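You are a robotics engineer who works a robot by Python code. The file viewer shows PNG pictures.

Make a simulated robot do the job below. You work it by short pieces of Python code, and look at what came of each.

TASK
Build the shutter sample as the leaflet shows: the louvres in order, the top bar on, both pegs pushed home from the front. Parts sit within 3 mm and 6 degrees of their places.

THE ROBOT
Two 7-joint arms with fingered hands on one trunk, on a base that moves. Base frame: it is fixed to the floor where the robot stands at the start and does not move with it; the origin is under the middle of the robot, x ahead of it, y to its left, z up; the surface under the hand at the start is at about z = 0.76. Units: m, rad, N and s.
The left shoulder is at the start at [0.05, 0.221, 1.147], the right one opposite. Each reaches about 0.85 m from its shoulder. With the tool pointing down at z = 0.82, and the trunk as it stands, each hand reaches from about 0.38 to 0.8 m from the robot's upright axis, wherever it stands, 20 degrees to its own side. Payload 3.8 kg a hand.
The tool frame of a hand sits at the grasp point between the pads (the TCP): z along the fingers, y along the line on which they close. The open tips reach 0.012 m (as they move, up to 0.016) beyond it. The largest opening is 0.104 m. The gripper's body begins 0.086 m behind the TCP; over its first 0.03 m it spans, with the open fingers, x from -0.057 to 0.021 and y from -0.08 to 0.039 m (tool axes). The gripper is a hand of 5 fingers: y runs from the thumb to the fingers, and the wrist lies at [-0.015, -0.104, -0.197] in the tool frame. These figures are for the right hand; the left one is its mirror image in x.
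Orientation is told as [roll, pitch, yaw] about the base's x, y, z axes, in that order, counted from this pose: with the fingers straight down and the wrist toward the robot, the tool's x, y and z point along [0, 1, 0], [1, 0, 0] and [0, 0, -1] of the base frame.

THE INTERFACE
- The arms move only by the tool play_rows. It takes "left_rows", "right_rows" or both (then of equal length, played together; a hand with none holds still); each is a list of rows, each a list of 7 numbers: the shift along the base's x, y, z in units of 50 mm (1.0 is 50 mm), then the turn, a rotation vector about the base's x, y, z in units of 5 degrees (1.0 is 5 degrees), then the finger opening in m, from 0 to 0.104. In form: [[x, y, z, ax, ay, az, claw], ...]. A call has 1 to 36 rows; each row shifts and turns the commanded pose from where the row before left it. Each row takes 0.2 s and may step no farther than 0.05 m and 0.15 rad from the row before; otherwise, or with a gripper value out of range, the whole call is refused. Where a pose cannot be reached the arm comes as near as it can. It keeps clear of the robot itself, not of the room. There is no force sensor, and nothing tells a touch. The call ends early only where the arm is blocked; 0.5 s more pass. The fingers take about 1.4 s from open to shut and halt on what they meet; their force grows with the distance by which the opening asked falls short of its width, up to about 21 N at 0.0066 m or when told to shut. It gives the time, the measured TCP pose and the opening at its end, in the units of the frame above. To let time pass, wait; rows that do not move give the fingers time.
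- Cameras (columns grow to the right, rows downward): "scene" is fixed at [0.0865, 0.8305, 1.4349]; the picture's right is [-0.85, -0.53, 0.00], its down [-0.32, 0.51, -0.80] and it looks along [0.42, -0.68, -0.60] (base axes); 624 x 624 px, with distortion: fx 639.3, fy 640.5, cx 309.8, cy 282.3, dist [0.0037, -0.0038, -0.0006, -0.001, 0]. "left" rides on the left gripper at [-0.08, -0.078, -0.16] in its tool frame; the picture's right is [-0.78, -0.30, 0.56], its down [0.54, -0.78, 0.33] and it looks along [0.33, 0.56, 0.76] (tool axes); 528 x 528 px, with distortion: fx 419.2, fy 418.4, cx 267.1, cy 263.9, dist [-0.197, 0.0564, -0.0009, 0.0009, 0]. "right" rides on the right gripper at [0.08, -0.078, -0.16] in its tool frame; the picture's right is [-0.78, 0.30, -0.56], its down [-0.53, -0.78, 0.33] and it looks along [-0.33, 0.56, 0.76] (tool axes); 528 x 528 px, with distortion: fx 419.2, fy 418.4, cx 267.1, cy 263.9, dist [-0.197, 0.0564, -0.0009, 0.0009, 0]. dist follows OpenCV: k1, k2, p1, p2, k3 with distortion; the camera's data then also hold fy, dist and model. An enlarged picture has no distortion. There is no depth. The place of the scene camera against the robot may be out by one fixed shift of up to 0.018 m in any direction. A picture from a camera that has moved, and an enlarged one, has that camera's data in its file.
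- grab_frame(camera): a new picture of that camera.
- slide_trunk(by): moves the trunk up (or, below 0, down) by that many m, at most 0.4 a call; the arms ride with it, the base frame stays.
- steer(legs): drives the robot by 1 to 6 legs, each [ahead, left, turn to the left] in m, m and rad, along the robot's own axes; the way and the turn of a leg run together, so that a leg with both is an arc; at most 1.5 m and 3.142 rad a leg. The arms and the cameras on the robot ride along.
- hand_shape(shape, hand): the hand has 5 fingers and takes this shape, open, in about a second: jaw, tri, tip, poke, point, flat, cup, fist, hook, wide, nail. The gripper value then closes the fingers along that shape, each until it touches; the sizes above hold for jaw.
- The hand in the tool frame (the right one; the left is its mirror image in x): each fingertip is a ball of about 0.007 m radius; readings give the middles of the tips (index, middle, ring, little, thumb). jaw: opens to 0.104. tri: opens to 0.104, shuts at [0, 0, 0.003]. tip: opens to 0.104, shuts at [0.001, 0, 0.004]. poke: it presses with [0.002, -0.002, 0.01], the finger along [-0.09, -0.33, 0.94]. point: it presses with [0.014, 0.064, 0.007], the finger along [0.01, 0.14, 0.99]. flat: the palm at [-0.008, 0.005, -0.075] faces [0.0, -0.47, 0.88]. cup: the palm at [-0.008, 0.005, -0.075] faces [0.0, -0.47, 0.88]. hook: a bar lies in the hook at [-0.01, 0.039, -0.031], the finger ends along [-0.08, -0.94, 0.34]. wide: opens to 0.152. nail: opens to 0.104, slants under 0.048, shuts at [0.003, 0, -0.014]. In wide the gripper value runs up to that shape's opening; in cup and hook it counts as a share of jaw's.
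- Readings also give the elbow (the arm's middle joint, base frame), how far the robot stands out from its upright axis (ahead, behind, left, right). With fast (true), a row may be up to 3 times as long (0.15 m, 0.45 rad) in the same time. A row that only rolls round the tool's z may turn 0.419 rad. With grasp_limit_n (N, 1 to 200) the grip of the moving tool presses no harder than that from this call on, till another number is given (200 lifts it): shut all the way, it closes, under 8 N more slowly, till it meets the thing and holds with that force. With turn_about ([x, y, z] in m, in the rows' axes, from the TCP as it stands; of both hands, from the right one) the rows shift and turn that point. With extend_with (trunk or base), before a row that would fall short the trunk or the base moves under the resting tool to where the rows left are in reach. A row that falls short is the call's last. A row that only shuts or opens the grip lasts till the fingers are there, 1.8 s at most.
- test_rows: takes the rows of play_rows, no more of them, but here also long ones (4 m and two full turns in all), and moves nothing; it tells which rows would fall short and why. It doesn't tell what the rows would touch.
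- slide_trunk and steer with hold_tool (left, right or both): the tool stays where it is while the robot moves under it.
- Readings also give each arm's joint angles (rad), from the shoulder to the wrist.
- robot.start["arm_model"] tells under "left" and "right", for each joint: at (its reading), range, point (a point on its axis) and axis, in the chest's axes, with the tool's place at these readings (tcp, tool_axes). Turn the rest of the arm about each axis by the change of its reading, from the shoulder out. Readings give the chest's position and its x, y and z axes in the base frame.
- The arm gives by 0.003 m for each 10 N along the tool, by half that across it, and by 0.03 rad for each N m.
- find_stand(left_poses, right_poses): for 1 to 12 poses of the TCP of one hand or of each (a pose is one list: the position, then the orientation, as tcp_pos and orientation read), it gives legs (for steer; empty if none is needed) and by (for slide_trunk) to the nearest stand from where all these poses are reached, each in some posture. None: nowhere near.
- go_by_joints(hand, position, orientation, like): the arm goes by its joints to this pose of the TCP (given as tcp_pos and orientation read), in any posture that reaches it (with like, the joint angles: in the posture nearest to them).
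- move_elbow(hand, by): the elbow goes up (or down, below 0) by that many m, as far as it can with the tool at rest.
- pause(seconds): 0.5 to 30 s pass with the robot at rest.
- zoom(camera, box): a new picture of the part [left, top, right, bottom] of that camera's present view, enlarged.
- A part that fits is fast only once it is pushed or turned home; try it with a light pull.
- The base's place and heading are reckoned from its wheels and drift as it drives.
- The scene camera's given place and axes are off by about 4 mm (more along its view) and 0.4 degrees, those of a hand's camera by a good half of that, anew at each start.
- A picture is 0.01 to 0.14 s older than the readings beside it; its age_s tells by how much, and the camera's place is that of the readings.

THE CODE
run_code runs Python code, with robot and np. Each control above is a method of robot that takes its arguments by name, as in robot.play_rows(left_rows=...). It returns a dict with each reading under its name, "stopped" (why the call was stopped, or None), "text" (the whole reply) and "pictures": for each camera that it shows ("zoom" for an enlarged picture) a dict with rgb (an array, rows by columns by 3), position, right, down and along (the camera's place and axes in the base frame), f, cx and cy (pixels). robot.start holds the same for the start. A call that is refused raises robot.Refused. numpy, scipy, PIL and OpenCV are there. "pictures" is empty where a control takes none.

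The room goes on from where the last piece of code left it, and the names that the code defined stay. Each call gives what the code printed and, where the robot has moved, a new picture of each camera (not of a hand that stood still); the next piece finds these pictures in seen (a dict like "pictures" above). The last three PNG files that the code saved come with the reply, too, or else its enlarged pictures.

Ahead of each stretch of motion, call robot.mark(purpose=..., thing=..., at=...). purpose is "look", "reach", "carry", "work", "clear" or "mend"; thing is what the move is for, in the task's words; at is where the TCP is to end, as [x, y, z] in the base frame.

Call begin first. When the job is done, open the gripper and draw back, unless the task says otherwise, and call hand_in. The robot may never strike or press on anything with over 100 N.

Request:
begin()

```text
The code runs in /workdir/runs/start0.
time: 0.0
left_tcp_pos: [0.4201, 0.2686, 1.0991]
left_orientation: [0.001, 0.001, 0.0]
left_opening: 0.1035
left_shape: jaw
left_fingertips: [[-0.0061, 0.0575, 0.0039], [0.0103, 0.0592, 0.0042], [0.0283, 0.0601, 0.0005], [0.0427, 0.0565, -0.0187], [0.0, -0.059, 0.0023]]
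left_joint angles: [0.962, 1.098, -0.18, 2.29, 1.22, -1.883, 0.749]
left_elbow: [0.1716, 0.4782, 1.0753]
right_tcp_pos: [0.4841, -0.055, 1.0624]
right_orientation: [0.001, 0.001, 0.0]
right_opening: 0.1038
right_shape: jaw
right_fingertips: [[0.0062, 0.0586, 0.003], [-0.0109, 0.0592, 0.0044], [-0.0283, 0.0597, 0.0], [-0.0429, 0.057, -0.019], [-0.0002, -0.0592, 0.0021]]
right_joint angles: [1.614, 0.606, -1.127, 2.023, -2.126, 1.787, -1.923]
right_elbow: [0.3051, -0.3634, 1.1368]
trunk travel left (down, up): [-0.225, 0.231]
robot x, y, heading: [0.0039, 0.0033, 0.002]
stands out: [0.561, 0.316, 0.558, 0.433]
chest position: [0.0111, -0.0011, 1.1529]
chest axes: [[0.99, 0.0, -0.1411], [0.0, 1.0, -0.0001], [0.1411, 0.0001, 0.99]]
at 0 s; pictures: scene, right, left
```

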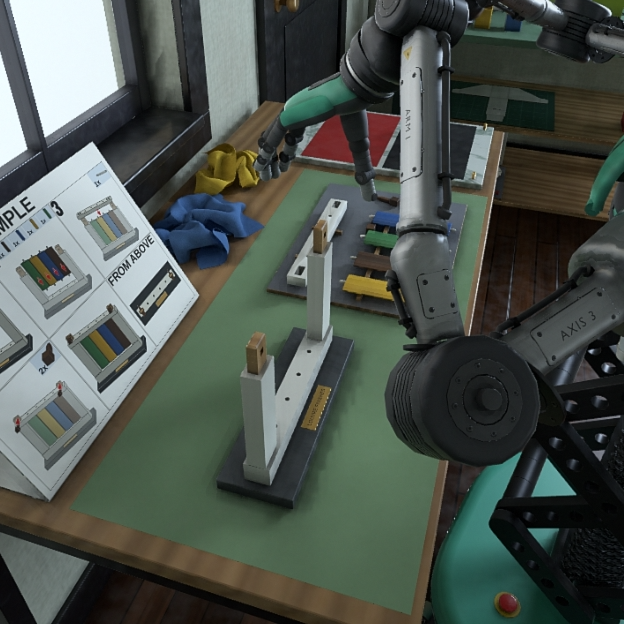

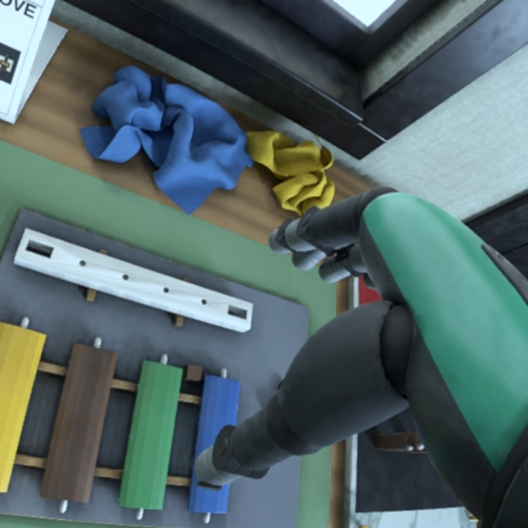

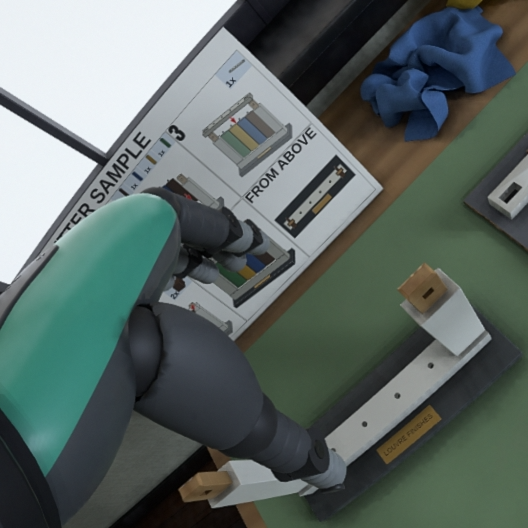

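```python
import numpy as np, cv2, json
from PIL import Image
print(robot.start.keys())
for k,v in robot.start.items():
    if k not in ('pictures','text'): print(k,v)
def save(p,name):
    Image.fromarray(p['rgb'].astype(np.uint8)).save(name)
for c,p in robot.start['pictures'].items():
    print(c,{k:v for k,v in p.items() if k!='rgb'})
z=robot.zoom(camera='scene',box=[0,140,210,350]); save(z['pictures']['zoom'],'a.png')
print(z['pictures']['zoom']['rgb'].shape,{k:v for k,v in z['pictures']['zoom'].items() if k!='rgb'})
z=robot.zoom(camera='scene',box=[0,290,210,500]); save(z['pictures']['zoom'],'b.png')
z=robot.zoom(camera='left',box=[160,20,390,250]); save(z['pictures']['zoom'],'c.png')
```

```text
dict_keys(['stopped', 'text', 'time', 'left_tcp_pos', 'left_orientation', 'left_opening', 'left_shape', 'left_fingertips', 'left_joint angles', 'left_elbow', 'right_tcp_pos', 'right_orientation', 'right_opening', 'right_shape', 'right_fingertips', 'right_joint angles', 'right_elbow', 'trunk travel left (down, up)', 'robot x, y, heading', 'stands out', 'chest position', 'chest axes', 'pictures', 'arm_model'])
stopped None
time 0.0
left_tcp_pos [0.4201, 0.2686, 1.0991]
left_orientation [0.001, 0.001, 0.0]
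left_opening 0.1035
left_shape jaw
left_fingertips [[-0.0061, 0.0575, 0.0039], [0.0103, 0.0592, 0.0042], [0.0283, 0.0601, 0.0005], [0.0427, 0.0565, -0.0187], [0.0, -0.059, 0.0023]]
left_joint angles [0.962, 1.098, -0.18, 2.29, 1.22, -1.883, 0.749]
left_elbow [0.1716, 0.4782, 1.0753]
right_tcp_pos [0.4841, -0.055, 1.0624]
right_orientation [0.001, 0.001, 0.0]
right_opening 0.1038
right_shape jaw
right_fingertips [[0.0062, 0.0586, 0.003], [-0.0109, 0.0592, 0.0044], [-0.0283, 0.0597, 0.0], [-0.0429, 0.057, -0.019], [-0.0002, -0.0592, 0.0021]]
right_joint angles [1.614, 0.606, -1.127, 2.023, -2.126, 1.787, -1.923]
right_elbow [0.3051, -0.3634, 1.1368]
trunk travel left (down, up) [-0.225, 0.231]
robot x, y, heading [0.0039, 0.0033, 0.002]
stands out [0.561, 0.316, 0.558, 0.433]
chest position [0.0111, -0.0011, 1.1529]
chest axes [[0.99, 0.0, -0.1411], [0.0, 1.0, -0.0001], [0.1411, 0.0001, 0.99]]
arm_model {'left': {'at': [0.96255, 1.09764, -0.17959, 2.29022, 1.21946, -1.88391, 0.74962], 'range': [[-1.15192, 2.96706], [-0.40143, 2.56563], [-2.56563, 2.56563], [0.03491, 2.51327], [-2.86234, 2.86234], [-2.00713, 2.00713], [-3.00197, 3.00197]], 'point': [[0.0397, 0.152, 0.0002], [0.0397, 0.221, 0.0002], [0.0725, 0.299, -0.0226], [0.1694, 0.4786, -0.0546], [0.22, 0.4288, 0.0282], [0.2812, 0.2843, 0.1867], [0.3202, 0.2844, 0.1479]], 'axis': [[0.0, -1.0, -0.0001], [0.5713, 0.0, 0.8208], [-0.3741, -0.8901, 0.2603], [0.6168, -0.4484, -0.6469], [-0.2745, 0.6478, -0.7107], [-0.4804, -0.7326, -0.4822], [-0.708, -0.0006, 0.7062]], 'slides': [False, False, False, False, False, False, False], 'tcp': [0.4124, 0.2694, 0.0061], 'tool_axes': [[-0.001, 1.0, -0.0002], [0.9901, 0.001, 0.1404], [0.1404, -0.0001, -0.9901]]}, 'right': {'at': [1.61408, 0.60493, -1.12678, 2.02319, -2.12581, 1.78739, -1.923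], 'range': [[-1.15192, 2.96706], [-0.40143, 2.56563], [-2.56563, 2.56563], [0.03491, 2.51327], [-2.86234, 2.86234], [-2.00713, 2.00713], [-3.00197, 3.00197]], 'point': [[0.0397, -0.1522, 0.0002], [0.0397, -0.2212, 0.0002], [0.1117, -0.271, 0.0034], [0.2943, -0.3653, 0.024], [0.3315, -0.2746, 0.0718], [0.3505, -0.0702, 0.1589], [0.3895, -0.0701, 0.1201]], 'axis': [[0.0, -1.0, -0.0001], [0.0436, 0.0001, -0.9991], [0.8218, -0.5687, 0.0358], [-0.2834, -0.3533, 0.8915], [0.0854, 0.9167, 0.3904], [-0.6625, 0.3449, -0.6649], [0.7084, 0.0002, -0.7058]], 'slides': [False, False, False, False, False, False, False], 'tcp': [0.4818, -0.0551, -0.0217], 'tool_axes': [[-0.0001, 1.0, 0.0001], [0.99, 0.0001, 0.141], [0.141, 0.0001, -0.99]]}}
scene {'position': array([0.0865, 0.8305, 1.4349]), 'right': array([-0.8486, -0.529 ,  0.    ]), 'down': array([-0.3184,  0.5108, -0.7985]), 'along': array([ 0.4224, -0.6777, -0.6019]), 'f': 639.3, 'cx': 309.8, 'cy': 282.3, 'fy': 640.5, 'dist': array([ 0.0037, -0.0038, -0.0006, -0.001 ,  0.    ]), 'model': 'radial', 'age_s': 0.085}
right {'position': array([0.4066, 0.0267, 1.2212]), 'right': array([ 0.2977, -0.7758,  0.5564]), 'down': array([-0.7772, -0.5354, -0.3306]), 'along': array([ 0.5544, -0.334 , -0.7623]), 'f': 419.2, 'cx': 267.1, 'cy': 263.9, 'fy': 418.4, 'dist': array([-0.197 ,  0.0564, -0.0009,  0.0009,  0.    ]), 'model': 'radial', 'age_s': 0.026}
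left {'position': array([0.3431, 0.1886, 1.2595]), 'right': array([-0.2948, -0.7765, -0.5569]), 'down': array([-0.7773,  0.5338, -0.3329]), 'along': array([ 0.5558,  0.3346, -0.761 ]), 'f': 419.2, 'cx': 267.1, 'cy': 263.9, 'fy': 418.4, 'dist': array([-0.197 ,  0.0564, -0.0009,  0.0009,  0.    ]), 'model': 'radial', 'age_s': 0.024}
(624, 624, 3) {'position': array([0.0865, 0.8305, 1.4349]), 'right': array([-0.8486, -0.529 ,  0.    ]), 'down': array([-0.3184,  0.5108, -0.7985]), 'along': array([ 0.4224, -0.6777, -0.6019]), 'f': 1904.2, 'cx': 920.9, 'cy': 422.6, 'age_s': 0.085}
at 0 s; pictures: a.png, b.png, c.png
```

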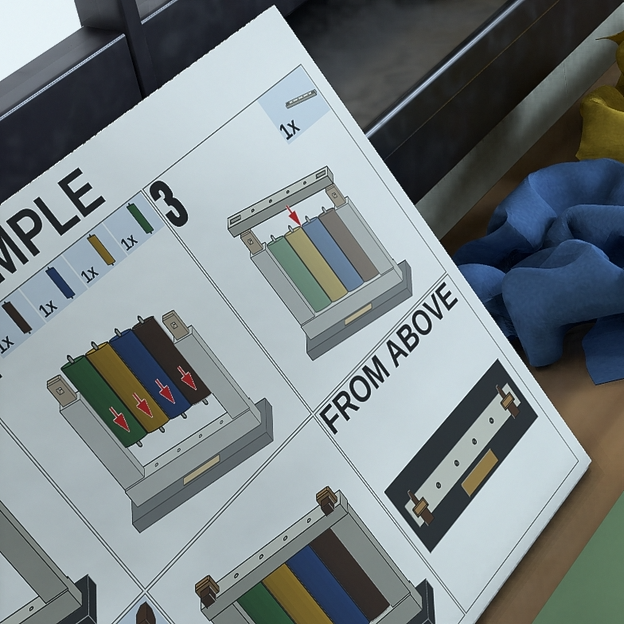

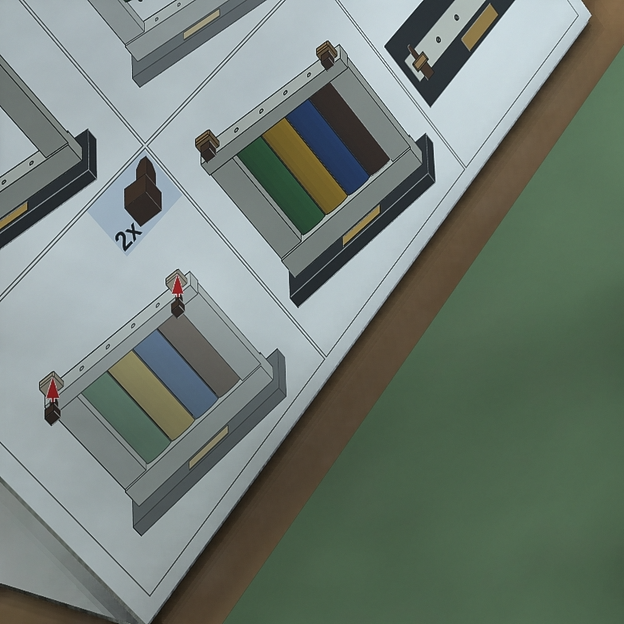

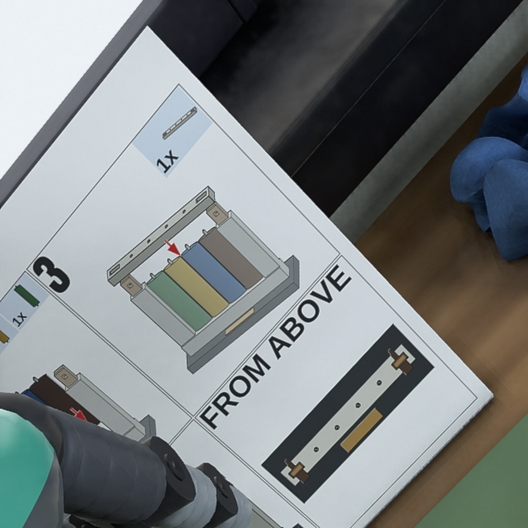

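```python
Z={}
def zoom(cam,box,name):
    z=robot.zoom(camera=cam,box=list(box))['pictures']['zoom']; Z[name]=z; save(z,name+'.png'); return z
zoom('scene',[260,170,480,390],'s_tray')
zoom('scene',[200,310,400,510],'s_frame')
zoom('right',[0,230,290,520],'r_tray')
```

```text
at 0 s; pictures: s_tray.png, s_frame.png, r_tray.png
```

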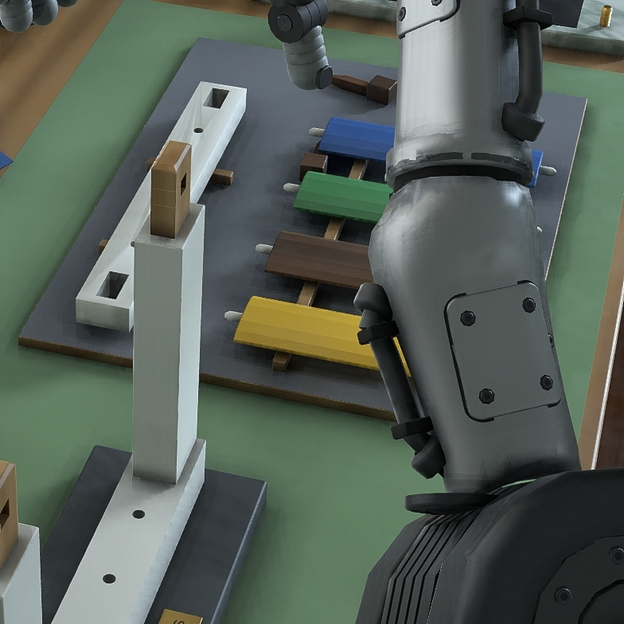

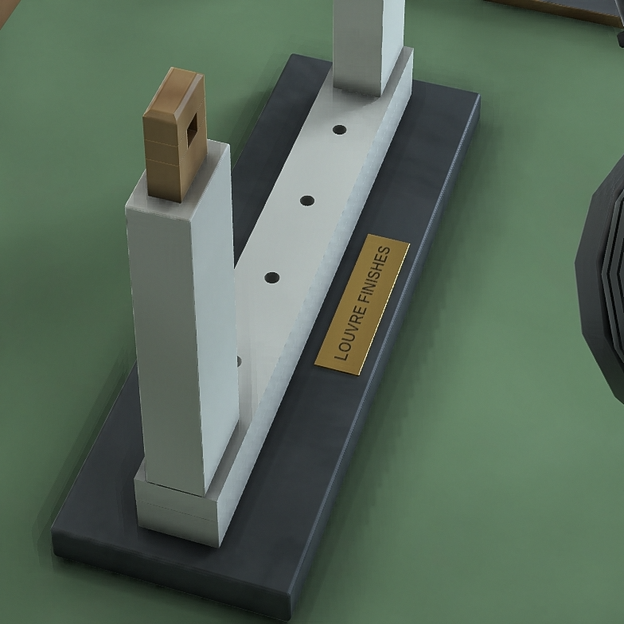

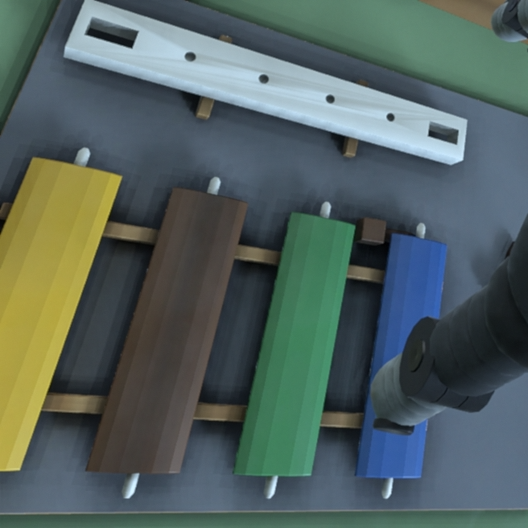

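```python
zoom('left',[290,250,528,488],'l_frame')
zoom('scene',[55,295,160,400],'leaf5')
zoom('scene',[95,240,195,340],'leaf6')
```

```text
at 0 s; pictures: l_frame.png, leaf5.png, leaf6.png
```

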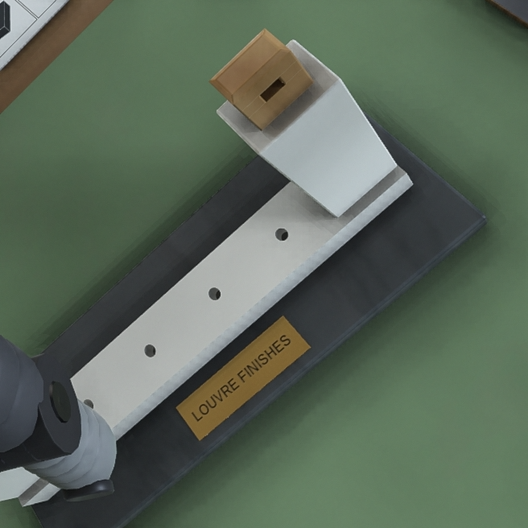

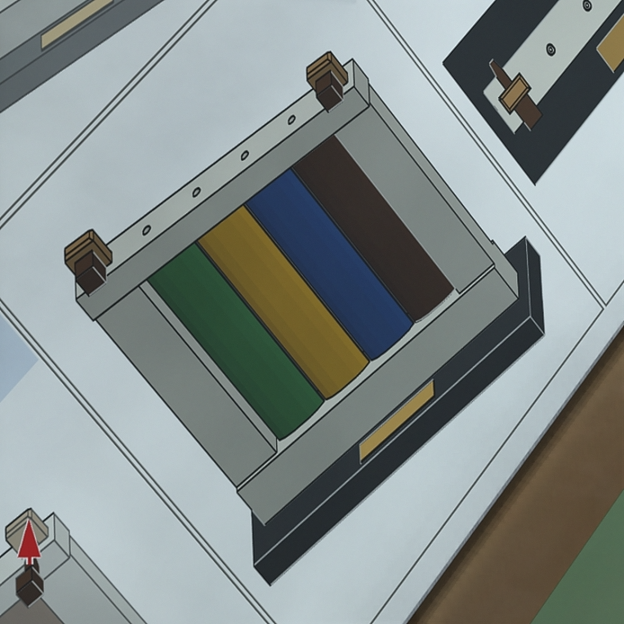

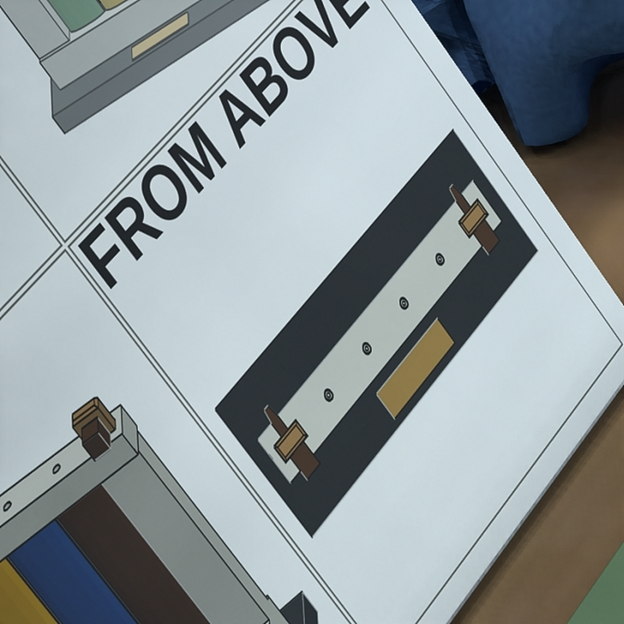

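```python
zoom('scene',[345,180,415,250],'s_peg')
zoom('right',[160,330,260,430],'r_peg')
zoom('scene',[325,215,425,315],'s_louv')
```

```text
at 0 s; pictures: s_peg.png, r_peg.png, s_louv.png
```

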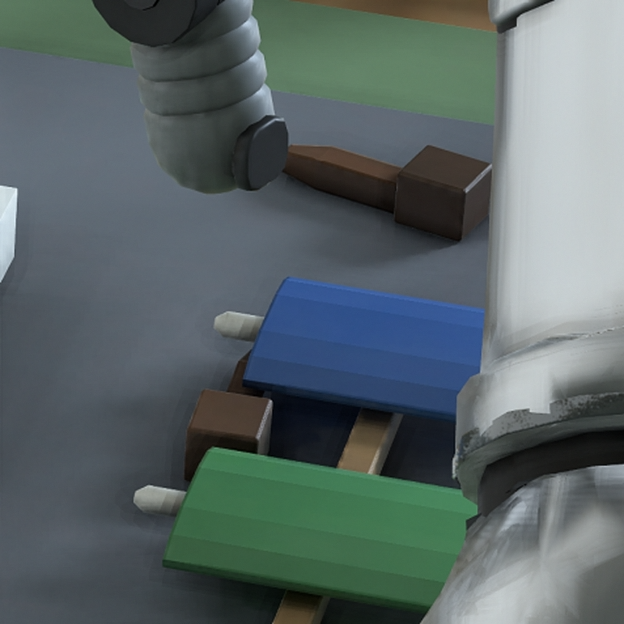

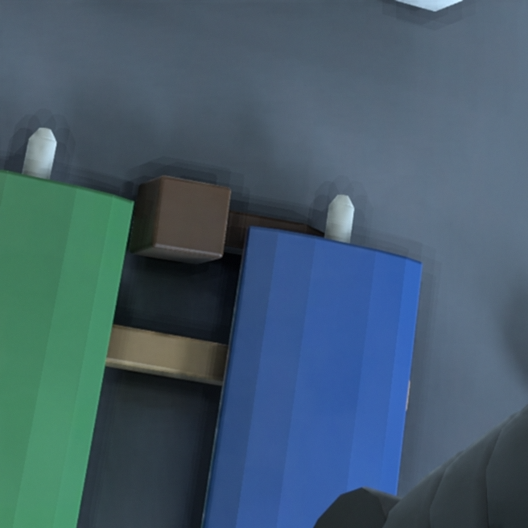

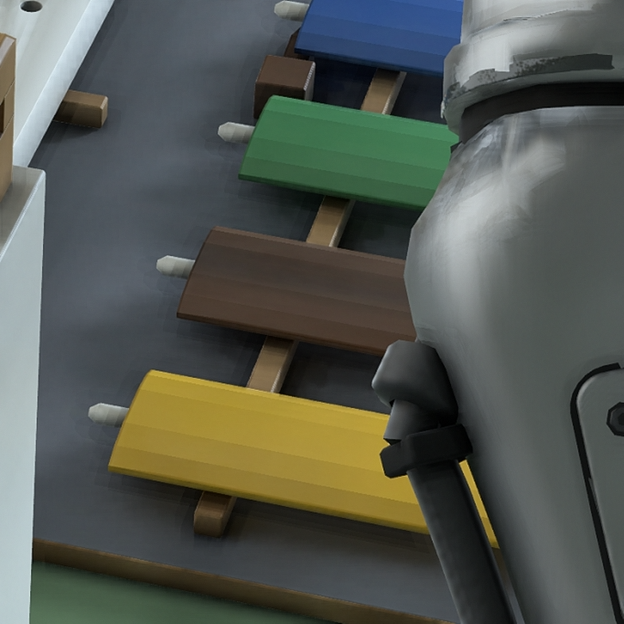

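```python
from scipy.spatial.transform import Rotation as Rot
from scipy.optimize import least_squares
np.set_printoptions(precision=4,suppress=True,linewidth=160)
def ray(p,uv):
    u,v=uv
    fx=p['f']; fy=p.get('fy',fx)
    if 'dist' in p and p['dist'] is not None:
        K=np.array([[fx,0,p['cx']],[0,fy,p['cy']],[0,0,1.]])
        x,y=cv2.undistortPointsIter(np.array([[[u,v]]],float),K,np.array(p['dist'],float),None,None,(3,100,1e-9))[0,0]
    else:
        x=(u-p['cx'])/fx; y=(v-p['cy'])/fy
    d=np.array(p['along'])+x*np.array(p['right'])+y*np.array(p['down'])
    return np.array(p['position'],float),d/np.linalg.norm(d)
def proj(p,X):
    X=np.atleast_2d(np.array(X,float))-np.array(p['position'])
    z=X@np.array(p['along']); x=X@np.array(p['right'])/z; y=X@np.array(p['down'])/z
    if 'dist' in p and p['dist'] is not None:
        k1,k2,p1,p2,k3=p['dist']; r2=x*x+y*y; f=1+k1*r2+k2*r2**2+k3*r2**3
        x,y=x*f+2*p1*x*y+p2*(r2+2*x*x), y*f+p1*(r2+2*y*y)+2*p2*x*y
    out=np.c_[p['f']*x+p['cx'],p.get('fy',p['f'])*y+p['cy']]
    return out
def onz(p,uv,z):
    o,d=ray(p,uv); return o+d*(z-o[2])/d[2]
def tri(*obs):
    A=np.zeros((3,3));b=np.zeros(3);R=[]
    for p,uv in obs:
        o,d=ray(p,uv); M=np.eye(3)-np.outer(d,d); A+=M;b+=M@o;R.append((o,M))
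    X=np.linalg.solve(A,b)
    return X,[round(float(np.linalg.norm(M@(X-o))*1000),1) for o,M in R]
S0=robot.start['pictures']
sf,lf,st,rt=Z['s_frame'],Z['l_frame'],Z['s_tray'],Z['r_tray']
for a,b in [((339.5,129.5),(282,234.5)),((307,200.5),(214.5,294)),((272,277.5),(150,351)),((236,360.5),(88,404))]:
    print('hole',tri((sf,a),(lf,b)))
print('plate',tri((sf,(410,242)),(lf,(310,349))),tri((sf,(360,375)),(lf,(198,440))),tri((sf,(315,364)),(lf,(176,407))),tri((sf,(368,234)),(lf,(283,316))))
print('base corner',tri((sf,(480,93)),(lf,(486,218))))
print('bar corner',tri((sf,(413,47)),(lf,(401,166))))
# tray
print('yellow pin',tri((Z['s_louv'],(89,412)),(rt,(86,149))))
print('brown pin',tri((Z['s_louv'],(157,264)),(rt,(216,178))))
print('green pin',tri((Z['s_louv'],(219,130)),(rt,(327,202))))
print('blue pin',tri((Z['s_louv'],(275,8)),(rt,(422,223))))
print('bar hole',tri((st,(198.5,130)),(rt,(390.5,117))))
print('bar corners',tri((st,(201,82)),(rt,(467,120))),tri((st,(246,88)),(rt,(463,158))),tri((st,(76,300)),(rt,(86,0))))
```

```text
hole (array([0.4461, 0.2549, 0.798 ]), [0.5, 0.5])
hole (array([0.4336, 0.3023, 0.7989]), [0.5, 0.5])
hole (array([0.4211, 0.3494, 0.7998]), [0.4, 0.4])
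hole (array([0.4088, 0.3957, 0.8007]), [0.3, 0.3])
plate (array([0.3943, 0.2761, 0.7707]), [1.3, 1.3]) (array([0.3742, 0.3541, 0.7712]), [0.3, 0.3]) (array([0.3936, 0.3586, 0.7705]), [0.5, 0.5]) (array([0.4142, 0.2807, 0.7691]), [0.9, 0.9])
base corner (array([0.4177, 0.1665, 0.7663]), [1.6, 1.6])
bar corner (array([0.4492, 0.1851, 0.7966]), [1.1, 1.1])
yellow pin (array([0.5091, 0.0546, 0.7724]), [0.9, 0.9])
brown pin (array([ 0.5288, -0.0189,  0.7718]), [0.6, 0.6])
green pin (array([ 0.549 , -0.0932,  0.7707]), [0.1, 0.1])
blue pin (array([ 0.5693, -0.1682,  0.7694]), [0.4, 0.4])
bar hole (array([ 0.6236, -0.1051,  0.7855]), [0.7, 0.7])
bar corners (array([ 0.6579, -0.1662,  0.7839]), [1.2, 1.2]) (array([ 0.6257, -0.1745,  0.7846]), [1.4, 1.4]) (array([0.5844, 0.1049, 0.7858]), [0.5, 0.5])
at 0 s; pictures: none, as the robot has not moved
```

```python
zoom('scene',[205,315,309,419],'s_tenL')
zoom('scene',[268,205,372,309],'s_tenR')
zoom('left',[385,250,485,350],'l_tenR')
```

```text
at 0 s; pictures: s_tenL.png, s_tenR.png, l_tenR.png
```

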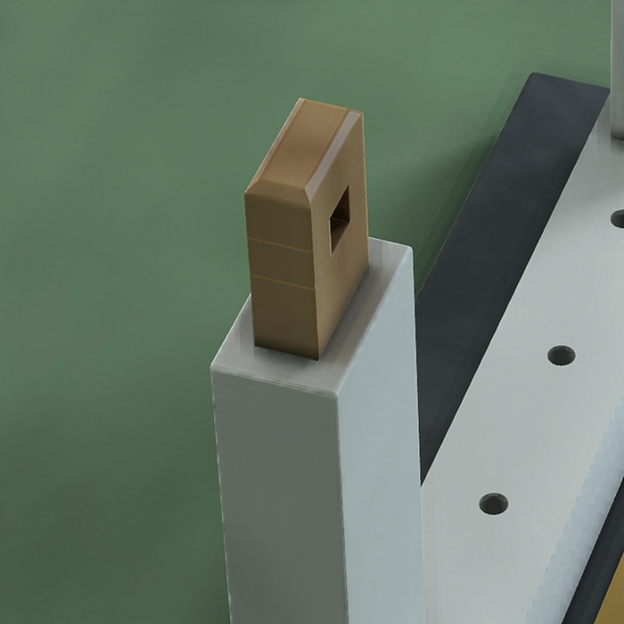

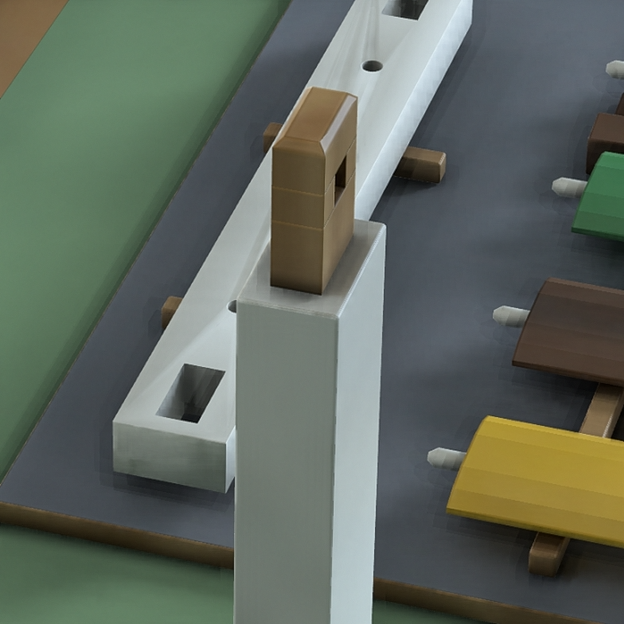

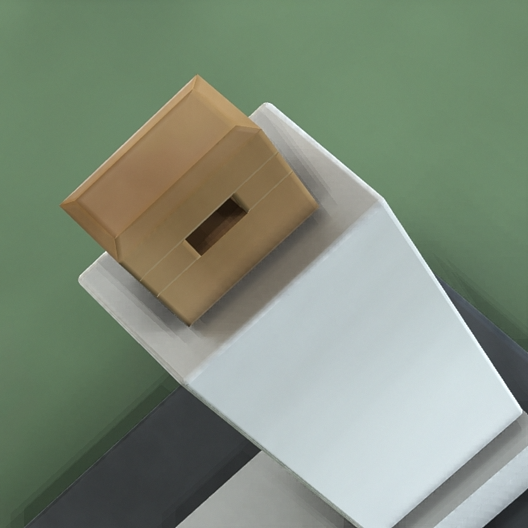

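```python
zoom('scene',[255,330,359,434],'s_holes')
zoom('left',[350,345,450,445],'l_holes')
zoom('left',[170,428,270,528],'l_tenL')
```

```text
at 0 s; pictures: s_holes.png, l_holes.png, l_tenL.png
```

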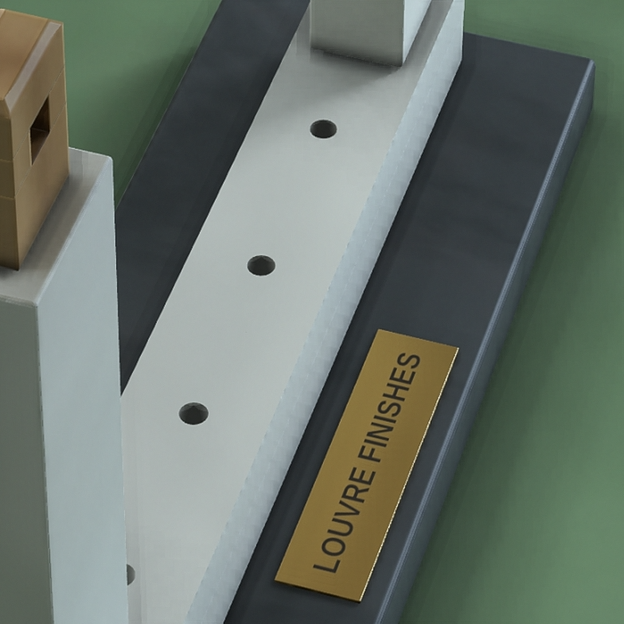

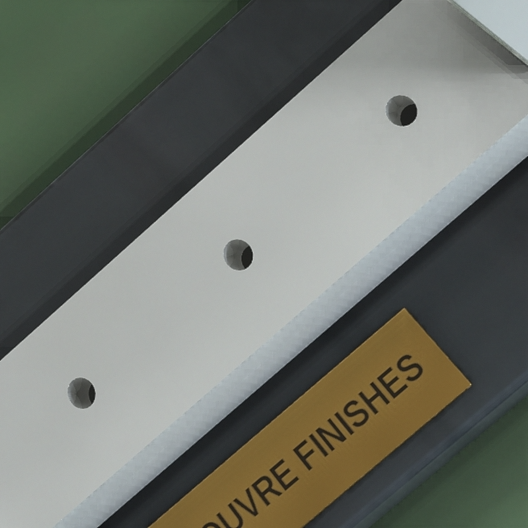

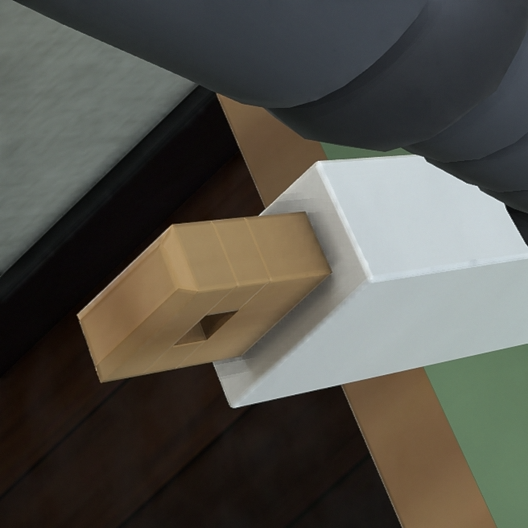

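```python
zoom('right',[5,210,135,340],'r_barL')
zoom('right',[135,240,265,370],'r_barR')
zoom('scene',[270,190,374,294],'s_bar')
```

```text
at 0 s; pictures: r_barL.png, r_barR.png, s_bar.png
```

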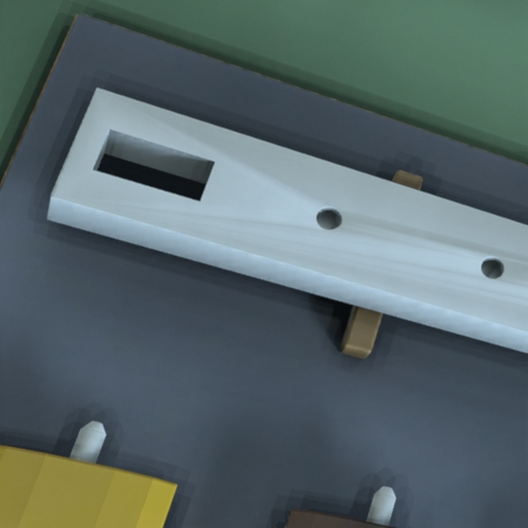

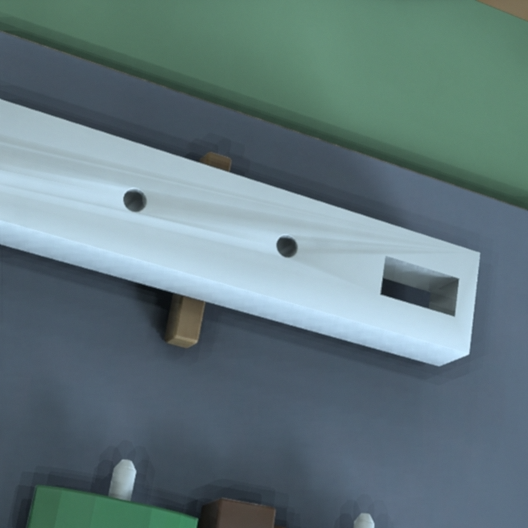

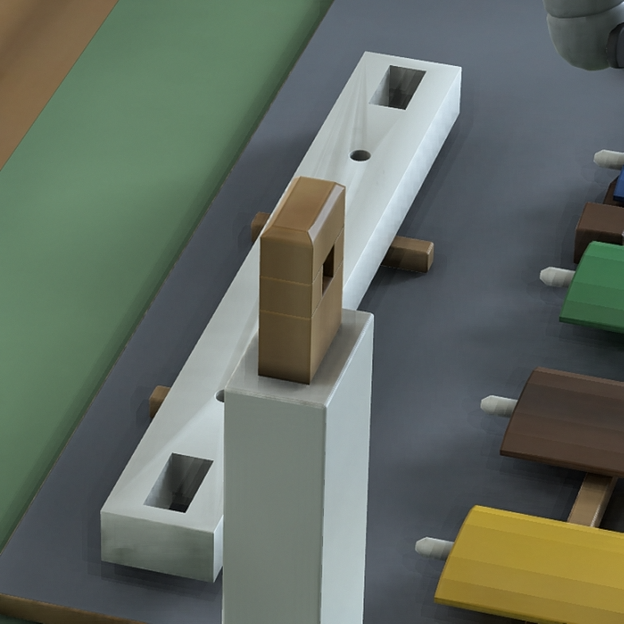

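```python
def camof(name): return {'s':'scene','l':'left','r':'right'}[name[0]]
P0=dict(fx=0.427,fy=0.326,fz=0.799,fyaw=0.26,p=0.0485,c=0.122,pw=0.02,pd=0.012,H=0.14,tw=0.013,td=0.006,sw=0.005,s0=0.02,s1=0.03,th=0.04,
        bx=0.606,by=-0.033,bz=0.785,byaw=0.26,bl=0.14,bd=0.016,bh=0.016,mw=0.014,md=0.0065)
SIG={}
for c,(sp,sr) in dict(scene=(0.010,0.005),left=(0.002,0.003),right=(0.002,0.003)).items():
    for i in range(3):
        P0[f'{c}_t{i}']=0.;SIG[f'{c}_t{i}']=sp;P0[f'{c}_r{i}']=0.;SIG[f'{c}_r{i}']=sr
def corr(p,cam,P):
    R=np.array([p['right'],p['down'],p['along']],float).T
    U,_,Vt=np.linalg.svd(R);R=U@Vt
    q=dict(p); q['position']=np.array(p['position'])+R@np.array([P[f'{cam}_t{i}'] for i in range(3)])
    R2=R@Rot.from_rotvec([P[f'{cam}_r{i}'] for i in range(3)]).as_matrix()
    q['right'],q['down'],q['along']=R2.T
    return q
def Fr(P,u,n,z):
    a=P['fyaw']; return np.array([P['fx']+n*np.cos(a)-u*np.sin(a),P['fy']+n*np.sin(a)+u*np.cos(a),P['fz']+z])
def Ba(P,u,n,z):
    a=P['byaw']; return np.array([P['bx']+n*np.cos(a)-u*np.sin(a),P['by']+n*np.sin(a)+u*np.cos(a),P['bz']+z])
tb=lambda s,a,b:(lambda P:Fr(P,s*P['c']+a*P['tw'],b*P['td'],P['H']))
tc=lambda s,a,b:(lambda P:Fr(P,s*P['c']+a*P['tw'],b*P['td'],P['H']+P['th']))
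pt=lambda s,a,b:(lambda P:Fr(P,s*P['c']+a*P['pw'],b*P['pd'],P['H']))
sl=lambda s,a,k:(lambda P:Fr(P,s*P['c']+a*P['sw'],-P['td'],P['H']+P['s%d'%k]))
ho=lambda i:(lambda P:Fr(P,(i-1.5)*P['p'],0,0))   # 0 = rightmost
bc=lambda a,b,k=0:(lambda P:Ba(P,a*P['bl'],b*P['bd'],-k*P['bh']))
mo=lambda s,a,b:(lambda P:Ba(P,s*P['c']+a*P['mw'],b*P['md'],0))
bh=lambda i:(lambda P:Ba(P,(i-1.5)*P['p'],0,0))
OBS=[]
def add(name,lst,sig=1.5):
    for f,uv in lst: OBS.append((name,f,np.array(uv,float),sig))
add('s_tenL',[(tb(1,1,1),(254.5,346)),(tb(1,1,-1),(318.5,360)),(tb(1,-1,-1),(369,262)),(sl(1,1,1),(330,218)),(sl(1,-1,1),(349,184)),(sl(1,-1,0),(350,221)),(sl(1,1,0),(332,255)),
 (pt(1,1,1),(211,368)),(pt(1,1,-1),(336,396)),(pt(1,-1,-1),(413,247)),(tc(1,1,1),(245,193)),(tc(1,1,-1),(311,205)),(tc(1,-1,-1),(364,113))])
add('s_tenR',[(tb(-1,1,1),(271,286)),(tb(-1,1,-1),(321,294)),(tb(-1,-1,-1),(353,237)),(pt(-1,1,1),(237,301)),(pt(-1,1,-1),(337,317)),(pt(-1,-1,-1),(386,224)),
 (sl(-1,1,1),(335,173)),(sl(-1,-1,1),(346,154)),(sl(-1,-1,0),(345,186)),(sl(-1,1,0),(334,206))])
add('l_tenR',[(tb(-1,1,-1),(190,326)),(tb(-1,-1,-1),(317,207)),(pt(-1,1,1),(78,279)),(pt(-1,1,-1),(187,385)),(pt(-1,-1,-1),(383,198)),(pt(-1,-1,1),(266,101)),
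 (sl(-1,1,1),(185,239)),(sl(-1,-1,1),(233,195)),(sl(-1,-1,0),(249,212)),(sl(-1,1,0),(201,256)),(tc(-1,1,1),(60,206)),(tc(-1,1,-1),(118,260)),(tc(-1,-1,-1),(262,129)),(tc(-1,-1,1),(197,74))])
add('l_tenL',[(tb(1,-1,1),(305,211)),(tb(1,-1,-1),(331,273)),(tb(1,1,-1),(240,356)),(pt(1,-1,1),(318,161)),(pt(1,-1,-1),(371,280)),(pt(1,1,-1),(232,408)),
 (sl(1,-1,1),(205,315)),(sl(1,-1,0),(238,310)),(sl(1,1,0),(207,339)),(sl(1,1,1),(174,345)),(tc(1,-1,1),(174,224)),(tc(1,-1,-1),(197,290)),(tc(1,1,-1),(101,382))])
add('s_holes',[(ho(0),(323,129)),(ho(1),(261,265)),(ho(2),(193,413))],0.7)
add('l_holes',[(ho(0),(401.5,110.5)),(ho(1),(238,254.5)),(ho(2),(81.5,393))],0.7)
add('r_barL',[(bc(1,1),(97,88)),(bc(1,-1),(50,197)),(mo(1,1,1),(110,129)),(mo(1,-1,1),(215,161)),(mo(1,-1,-1),(201,201)),(mo(1,1,-1),(93,169)),(bh(3),(329,218.5)),(bh(2),(492.5,268.5)),(bc(1,-1,1),(47,219))],1)
add('r_barR',[(bh(1),(134.5,200.5)),(bh(0),(287,246)),(mo(-1,1,1),(385,256)),(mo(-1,-1,1),(459,278)),(mo(-1,-1,-1),(455,316)),(mo(-1,1,-1),(380,294)),(bc(-1,1),(480,253)),(bc(-1,-1),(470,354)),(bc(-1,-1,1),(440,366))],1)
add('s_bar',[(bc(-1,1),(365,52)),(bc(-1,-1),(461,67)),(bc(1,1),(101,511)),(bc(1,1,1),(102,561)),(bc(1,-1,1),(214,582)),(mo(-1,-1,1),(390,65)),(mo(-1,-1,-1),(426,71)),(mo(-1,1,-1),(406,110)),(mo(-1,1,1),(369,104)),
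 (mo(1,-1,1),(173,453)),(mo(1,-1,-1),(213,460)),(mo(1,1,-1),(186,513)),(mo(1,1,1),(144,505)),(bh(0),(360,155))],1)
MU={}
def solve(Pin,verbose=True):
    keys=list(Pin)
    def res(x):
        P=dict(zip(keys,x)); C={}
        r=[]
        for name,f,uv,s in OBS:
            if name not in C: C[name]=corr(Z[name],camof(name),P)
            r+=list((proj(C[name],f(P))[0]-uv)/s)
        r+=[(P[k]-MU.get(k,0))/s for k,s in SIG.items()]
        return np.array(r)
    s=least_squares(res,[Pin[k] for k in keys],x_scale=0.001,loss='soft_l1',f_scale=2)
    P=dict(zip(keys,s.x)); cov=np.linalg.pinv(s.jac.T@s.jac); sd=dict(zip(keys,np.sqrt(np.diag(cov))))
    if verbose:
        print('; '.join(f'{k} {P[k]*1000:.1f}±{sd[k]*1000:.1f}' for k in keys))
        r=res(s.x)[:2*len(OBS)].reshape(-1,2)
        print('rms',np.sqrt((r**2).mean()))
        for o,e in zip(OBS,r):
            if np.linalg.norm(e)>2.5: print(o[0],o[2],e*o[3])
    return P
P=solve(P0)
```

```text
fx 424.9±1.9; fy 323.3±2.6; fz 809.2±5.3; fyaw 257.9±2.4; p 47.8±0.5; c 117.6±1.4; pw 19.6±0.2; pd 11.6±0.2; H 148.5±1.6; tw 12.8±0.2; td 5.9±0.1; sw 4.4±0.1; s0 18.1±0.3; s1 26.8±0.3; th 36.7±0.4; bx 601.0±3.0; by -34.0±2.4; bz 795.5±5.1; byaw 258.6±2.4; bl 137.4±1.6; bd 16.8±0.2; bh 17.6±0.3; mw 13.3±0.2; md 6.2±0.1; scene_t0 -1.0±3.0; scene_r0 -1.6±1.7; scene_t1 -8.9±4.3; scene_r1 3.9±2.0; scene_t2 0.7±7.8; scene_r2 -9.8±1.6; left_t0 -0.1±1.7; left_r0 -0.9±1.5; left_t1 1.0±1.7; left_r1 -1.1±1.5; left_t2 1.2±1.6; left_r2 -4.2±1.9; right_t0 1.2±1.7; right_r0 -1.7±2.7; right_t1 0.1±1.6; right_r1 0.3±2.4; right_t2 -0.4±1.8; right_r2 4.5±2.4
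rms 0.6030994649087525
at 0 s; pictures: none, as the robot has not moved
```

```python
R0=np.array([[0,1,0],[1,0,0],[0,0,-1.]]).T
def Rtool(o): return Rot.from_euler('xyz',o).as_matrix()@R0
def rpy(R): return Rot.from_matrix(R@R0.T).as_euler('xyz')
def pose(r,h): return np.array(r[h+'_tcp_pos'],float),Rtool(r[h+'_orientation'])
def tips(r,h):
    p,R=pose(r,h); return p+np.array(r[h+'_fingertips'])@R.T
def overlay(name,pts,cam=None,rad=None,out=None,lines=None,PP=None):
    z=Z[name]; c=corr(z,cam or camof(name),PP or P); im=z['rgb'].astype(np.uint8).copy()
    for X in pts:
        uv=proj(c,X)[0]; d=(np.array(X)-c['position'])@c['along']
        if d<=0 or np.abs(uv).max()>5000: continue
        rr=rad*c['f']/d if rad else 2
        cv2.circle(im,(int(uv[0]*16),int(uv[1]*16)),int(rr*16),(255,0,0),1,cv2.LINE_AA,4)
    for a,b in (lines or []):
        uv=proj(c,[a,b])
        if np.abs(uv).max()>20000: continue
        cv2.line(im,tuple((uv[0]*16).astype(int).tolist()),tuple((uv[1]*16).astype(int).tolist()),(255,0,255),1,cv2.LINE_AA,4)
    Image.fromarray(im).save(out or name+'_o.png')
r0=robot.start
print(proj(S0['scene'],tips(r0,'right')),proj(S0['scene'],tips(r0,'left')))
zoom('scene',[240,115,344,219],'s_f1')
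zoom('scene',[320,130,424,234],'s_f2')
zoom('right',[180,200,480,500],'r_f1')
overlay('s_f1',tips(r0,'right'),rad=0.007)
overlay('s_f2',tips(r0,'right'),rad=0.007)
overlay('r_f1',tips(r0,'right'),rad=0.007)
```

```text
[[358.9248  96.2554]
 [363.6301  93.6916]
 [368.5559  87.6327]
 [374.8911  73.6214]
 [429.4744 109.5596]] [[283.1509 160.5568]
 [274.0925 165.8253]
 [264.3961 168.7903]
 [258.7943 158.9059]
 [368.4167 186.6739]]
at 0 s; pictures: s_f1_o.png, s_f2_o.png, r_f1_o.png
```

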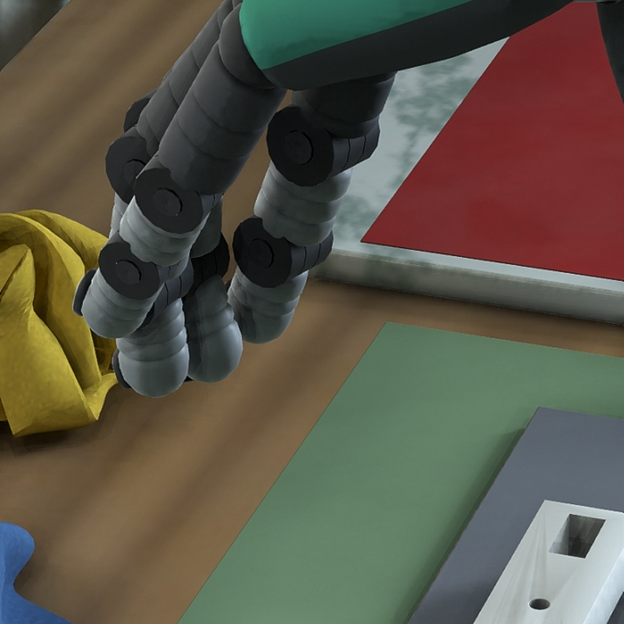

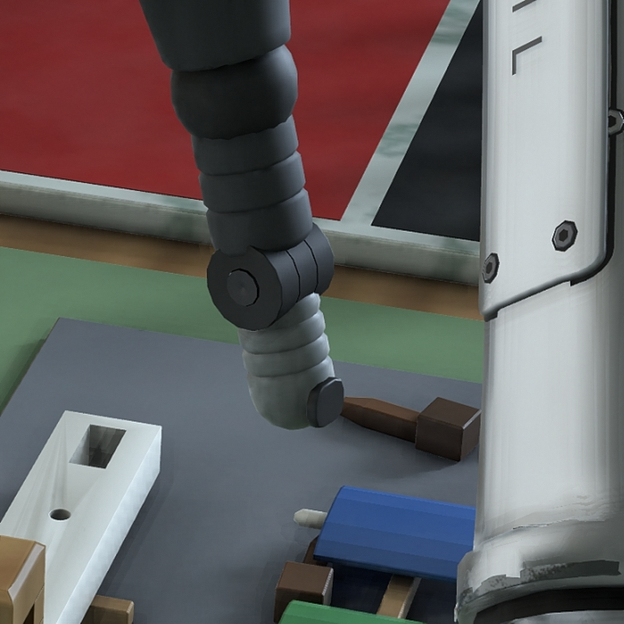

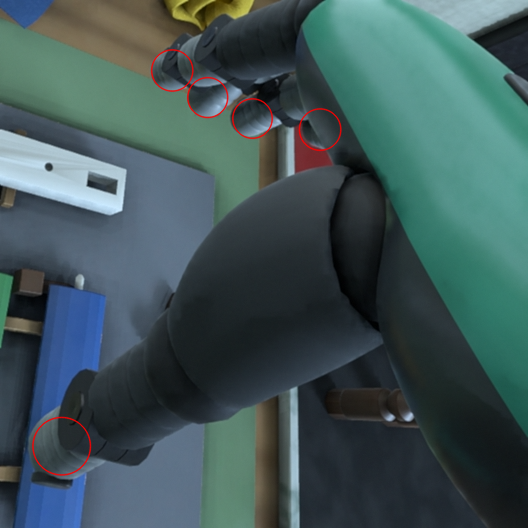

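```python
overlay('s_f1',tips(r0,'left'),rad=0.007)
overlay('s_f2',tips(r0,'left'),rad=0.007)
zoom('left',[100,190,400,490],'l_f1')
overlay('l_f1',tips(r0,'left'),rad=0.007)
for n in ['s_f1','s_f2','l_f1']: print(proj(corr(Z[n],camof(n),P),tips(r0,'left')))
for i in range(3):
    g=robot.grab_frame(camera='right'); print(g.get('right_tcp_pos'),g.get('right_orientation'),g['pictures']['right']['position'],g['pictures']['right']['along'])
print(g['text'])
```

```text
[[255.0803 309.9415]
 [200.4164 341.5796]
 [142.0841 359.6382]
 [109.1872 301.5593]
 [765.8622 475.1012]]
[[-224.7197  220.3415]
 [-279.3836  251.9796]
 [-337.7159  270.0382]
 [-370.6128  211.9593]
 [ 286.0622  385.5012]]
[[280.769   89.7556]
 [242.8698 112.6295]
 [196.6568 134.699 ]
 [128.1521 147.309 ]
 [393.5892 470.2507]]
None None [0.4066 0.0267 1.2212] [ 0.5544 -0.334  -0.7623]
None None [0.4066 0.0267 1.2212] [ 0.5544 -0.334  -0.7623]
None None [0.4066 0.0267 1.2212] [ 0.5544 -0.334  -0.7623]
taken
at 0 s; pictures: s_f2_o.png, l_f1.png, l_f1_o.png
```

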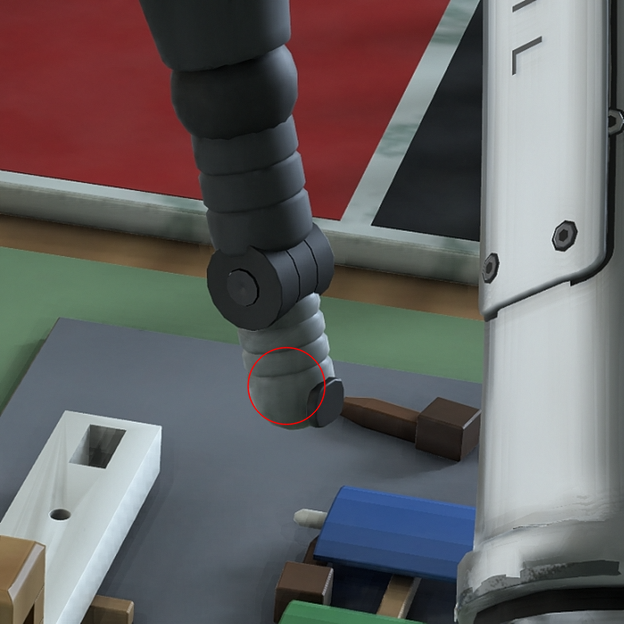

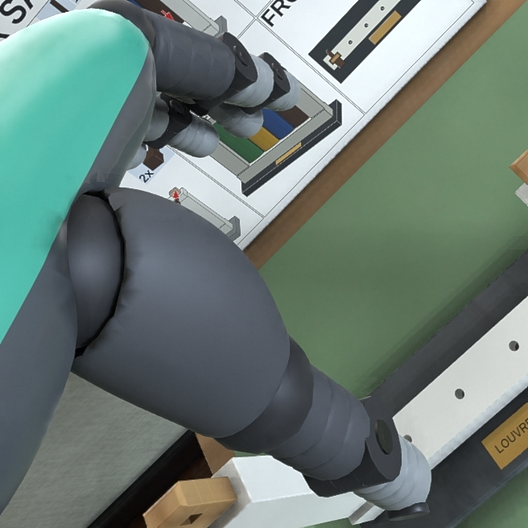

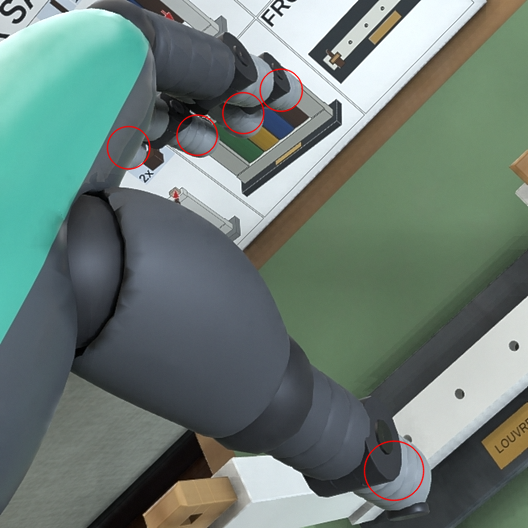

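```python
TL=tips(r0,'left')
fx_=lambda X:(lambda P:X)
add('s_f2',[(fx_(TL[4]),(288,390))],4)
add('s_f1',[(fx_(TL[0]),(261,311)),(fx_(TL[1]),(210,350)),(fx_(TL[2]),(153,362)),(fx_(TL[3]),(113,307))],6)
add('l_f1',[(fx_(TL[4]),(398,476)),(fx_(TL[0]),(280,89)),(fx_(TL[1]),(243,117)),(fx_(TL[2]),(197,137))],5)
TR=tips(r0,'right')
add('r_f1',[(fx_(TR[4]),(61,448)),(fx_(TR[0]),(173,68)),(fx_(TR[1]),(208,95)),(fx_(TR[2]),(252,118))],5)
P=solve(P)
C=lambda n:corr(Z[n],camof(n),P)
for nm,a,b in [('yellow',(89,412),(86,149)),('brown',(157,264),(216,178)),('green',(219,130),(327,202)),('blue',(275,8),(422,223))]:
    print(nm,tri((C('s_louv'),a),(C('r_tray'),b)))
zoom('right',[30,325,140,435],'r_l1'); zoom('right',[20,420,190,528+20],'r_l2') if False else None
zoom('right',[30,425,133,528],'r_l2')
zoom('right',[110,425,213,528],'r_l3')
```

```text
fx 426.0±0.5; fy 323.4±0.6; fz 808.9±1.6; fyaw 257.0±1.9; p 47.8±0.2; c 117.7±0.4; pw 19.6±0.1; pd 11.7±0.1; H 148.9±0.8; tw 12.8±0.1; td 5.9±0.1; sw 4.4±0.1; s0 18.2±0.2; s1 26.8±0.2; th 36.8±0.2; bx 602.0±1.1; by -34.4±1.2; bz 795.1±1.7; byaw 257.8±2.0; bl 137.5±0.5; bd 16.8±0.1; bh 17.6±0.3; mw 13.3±0.1; md 6.2±0.1; scene_t0 -2.2±1.4; scene_r0 -2.5±1.4; scene_t1 -10.0±1.1; scene_r1 4.3±1.6; scene_t2 -0.5±3.2; scene_r2 -9.6±1.4; left_t0 -0.8±0.6; left_r0 -0.4±1.3; left_t1 0.3±0.6; left_r1 -0.3±1.3; left_t2 1.4±0.8; left_r2 -3.6±1.5; right_t0 1.2±0.9; right_r0 -0.9±2.5; right_t1 0.2±0.9; right_r1 1.3±2.2; right_t2 0.1±1.4; right_r2 5.8±1.7
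rms 0.5853522525379528
yellow (array([0.5079, 0.0531, 0.7818]), [0.4, 0.4])
brown (array([ 0.5267, -0.0188,  0.7822]), [0.3, 0.3])
green (array([ 0.546 , -0.0912,  0.7823]), [0.0, 0.0])
blue (array([ 0.5652, -0.1638,  0.7821]), [0.2, 0.2])
at 0 s; pictures: r_l1.png, r_l2.png, r_l3.png
```

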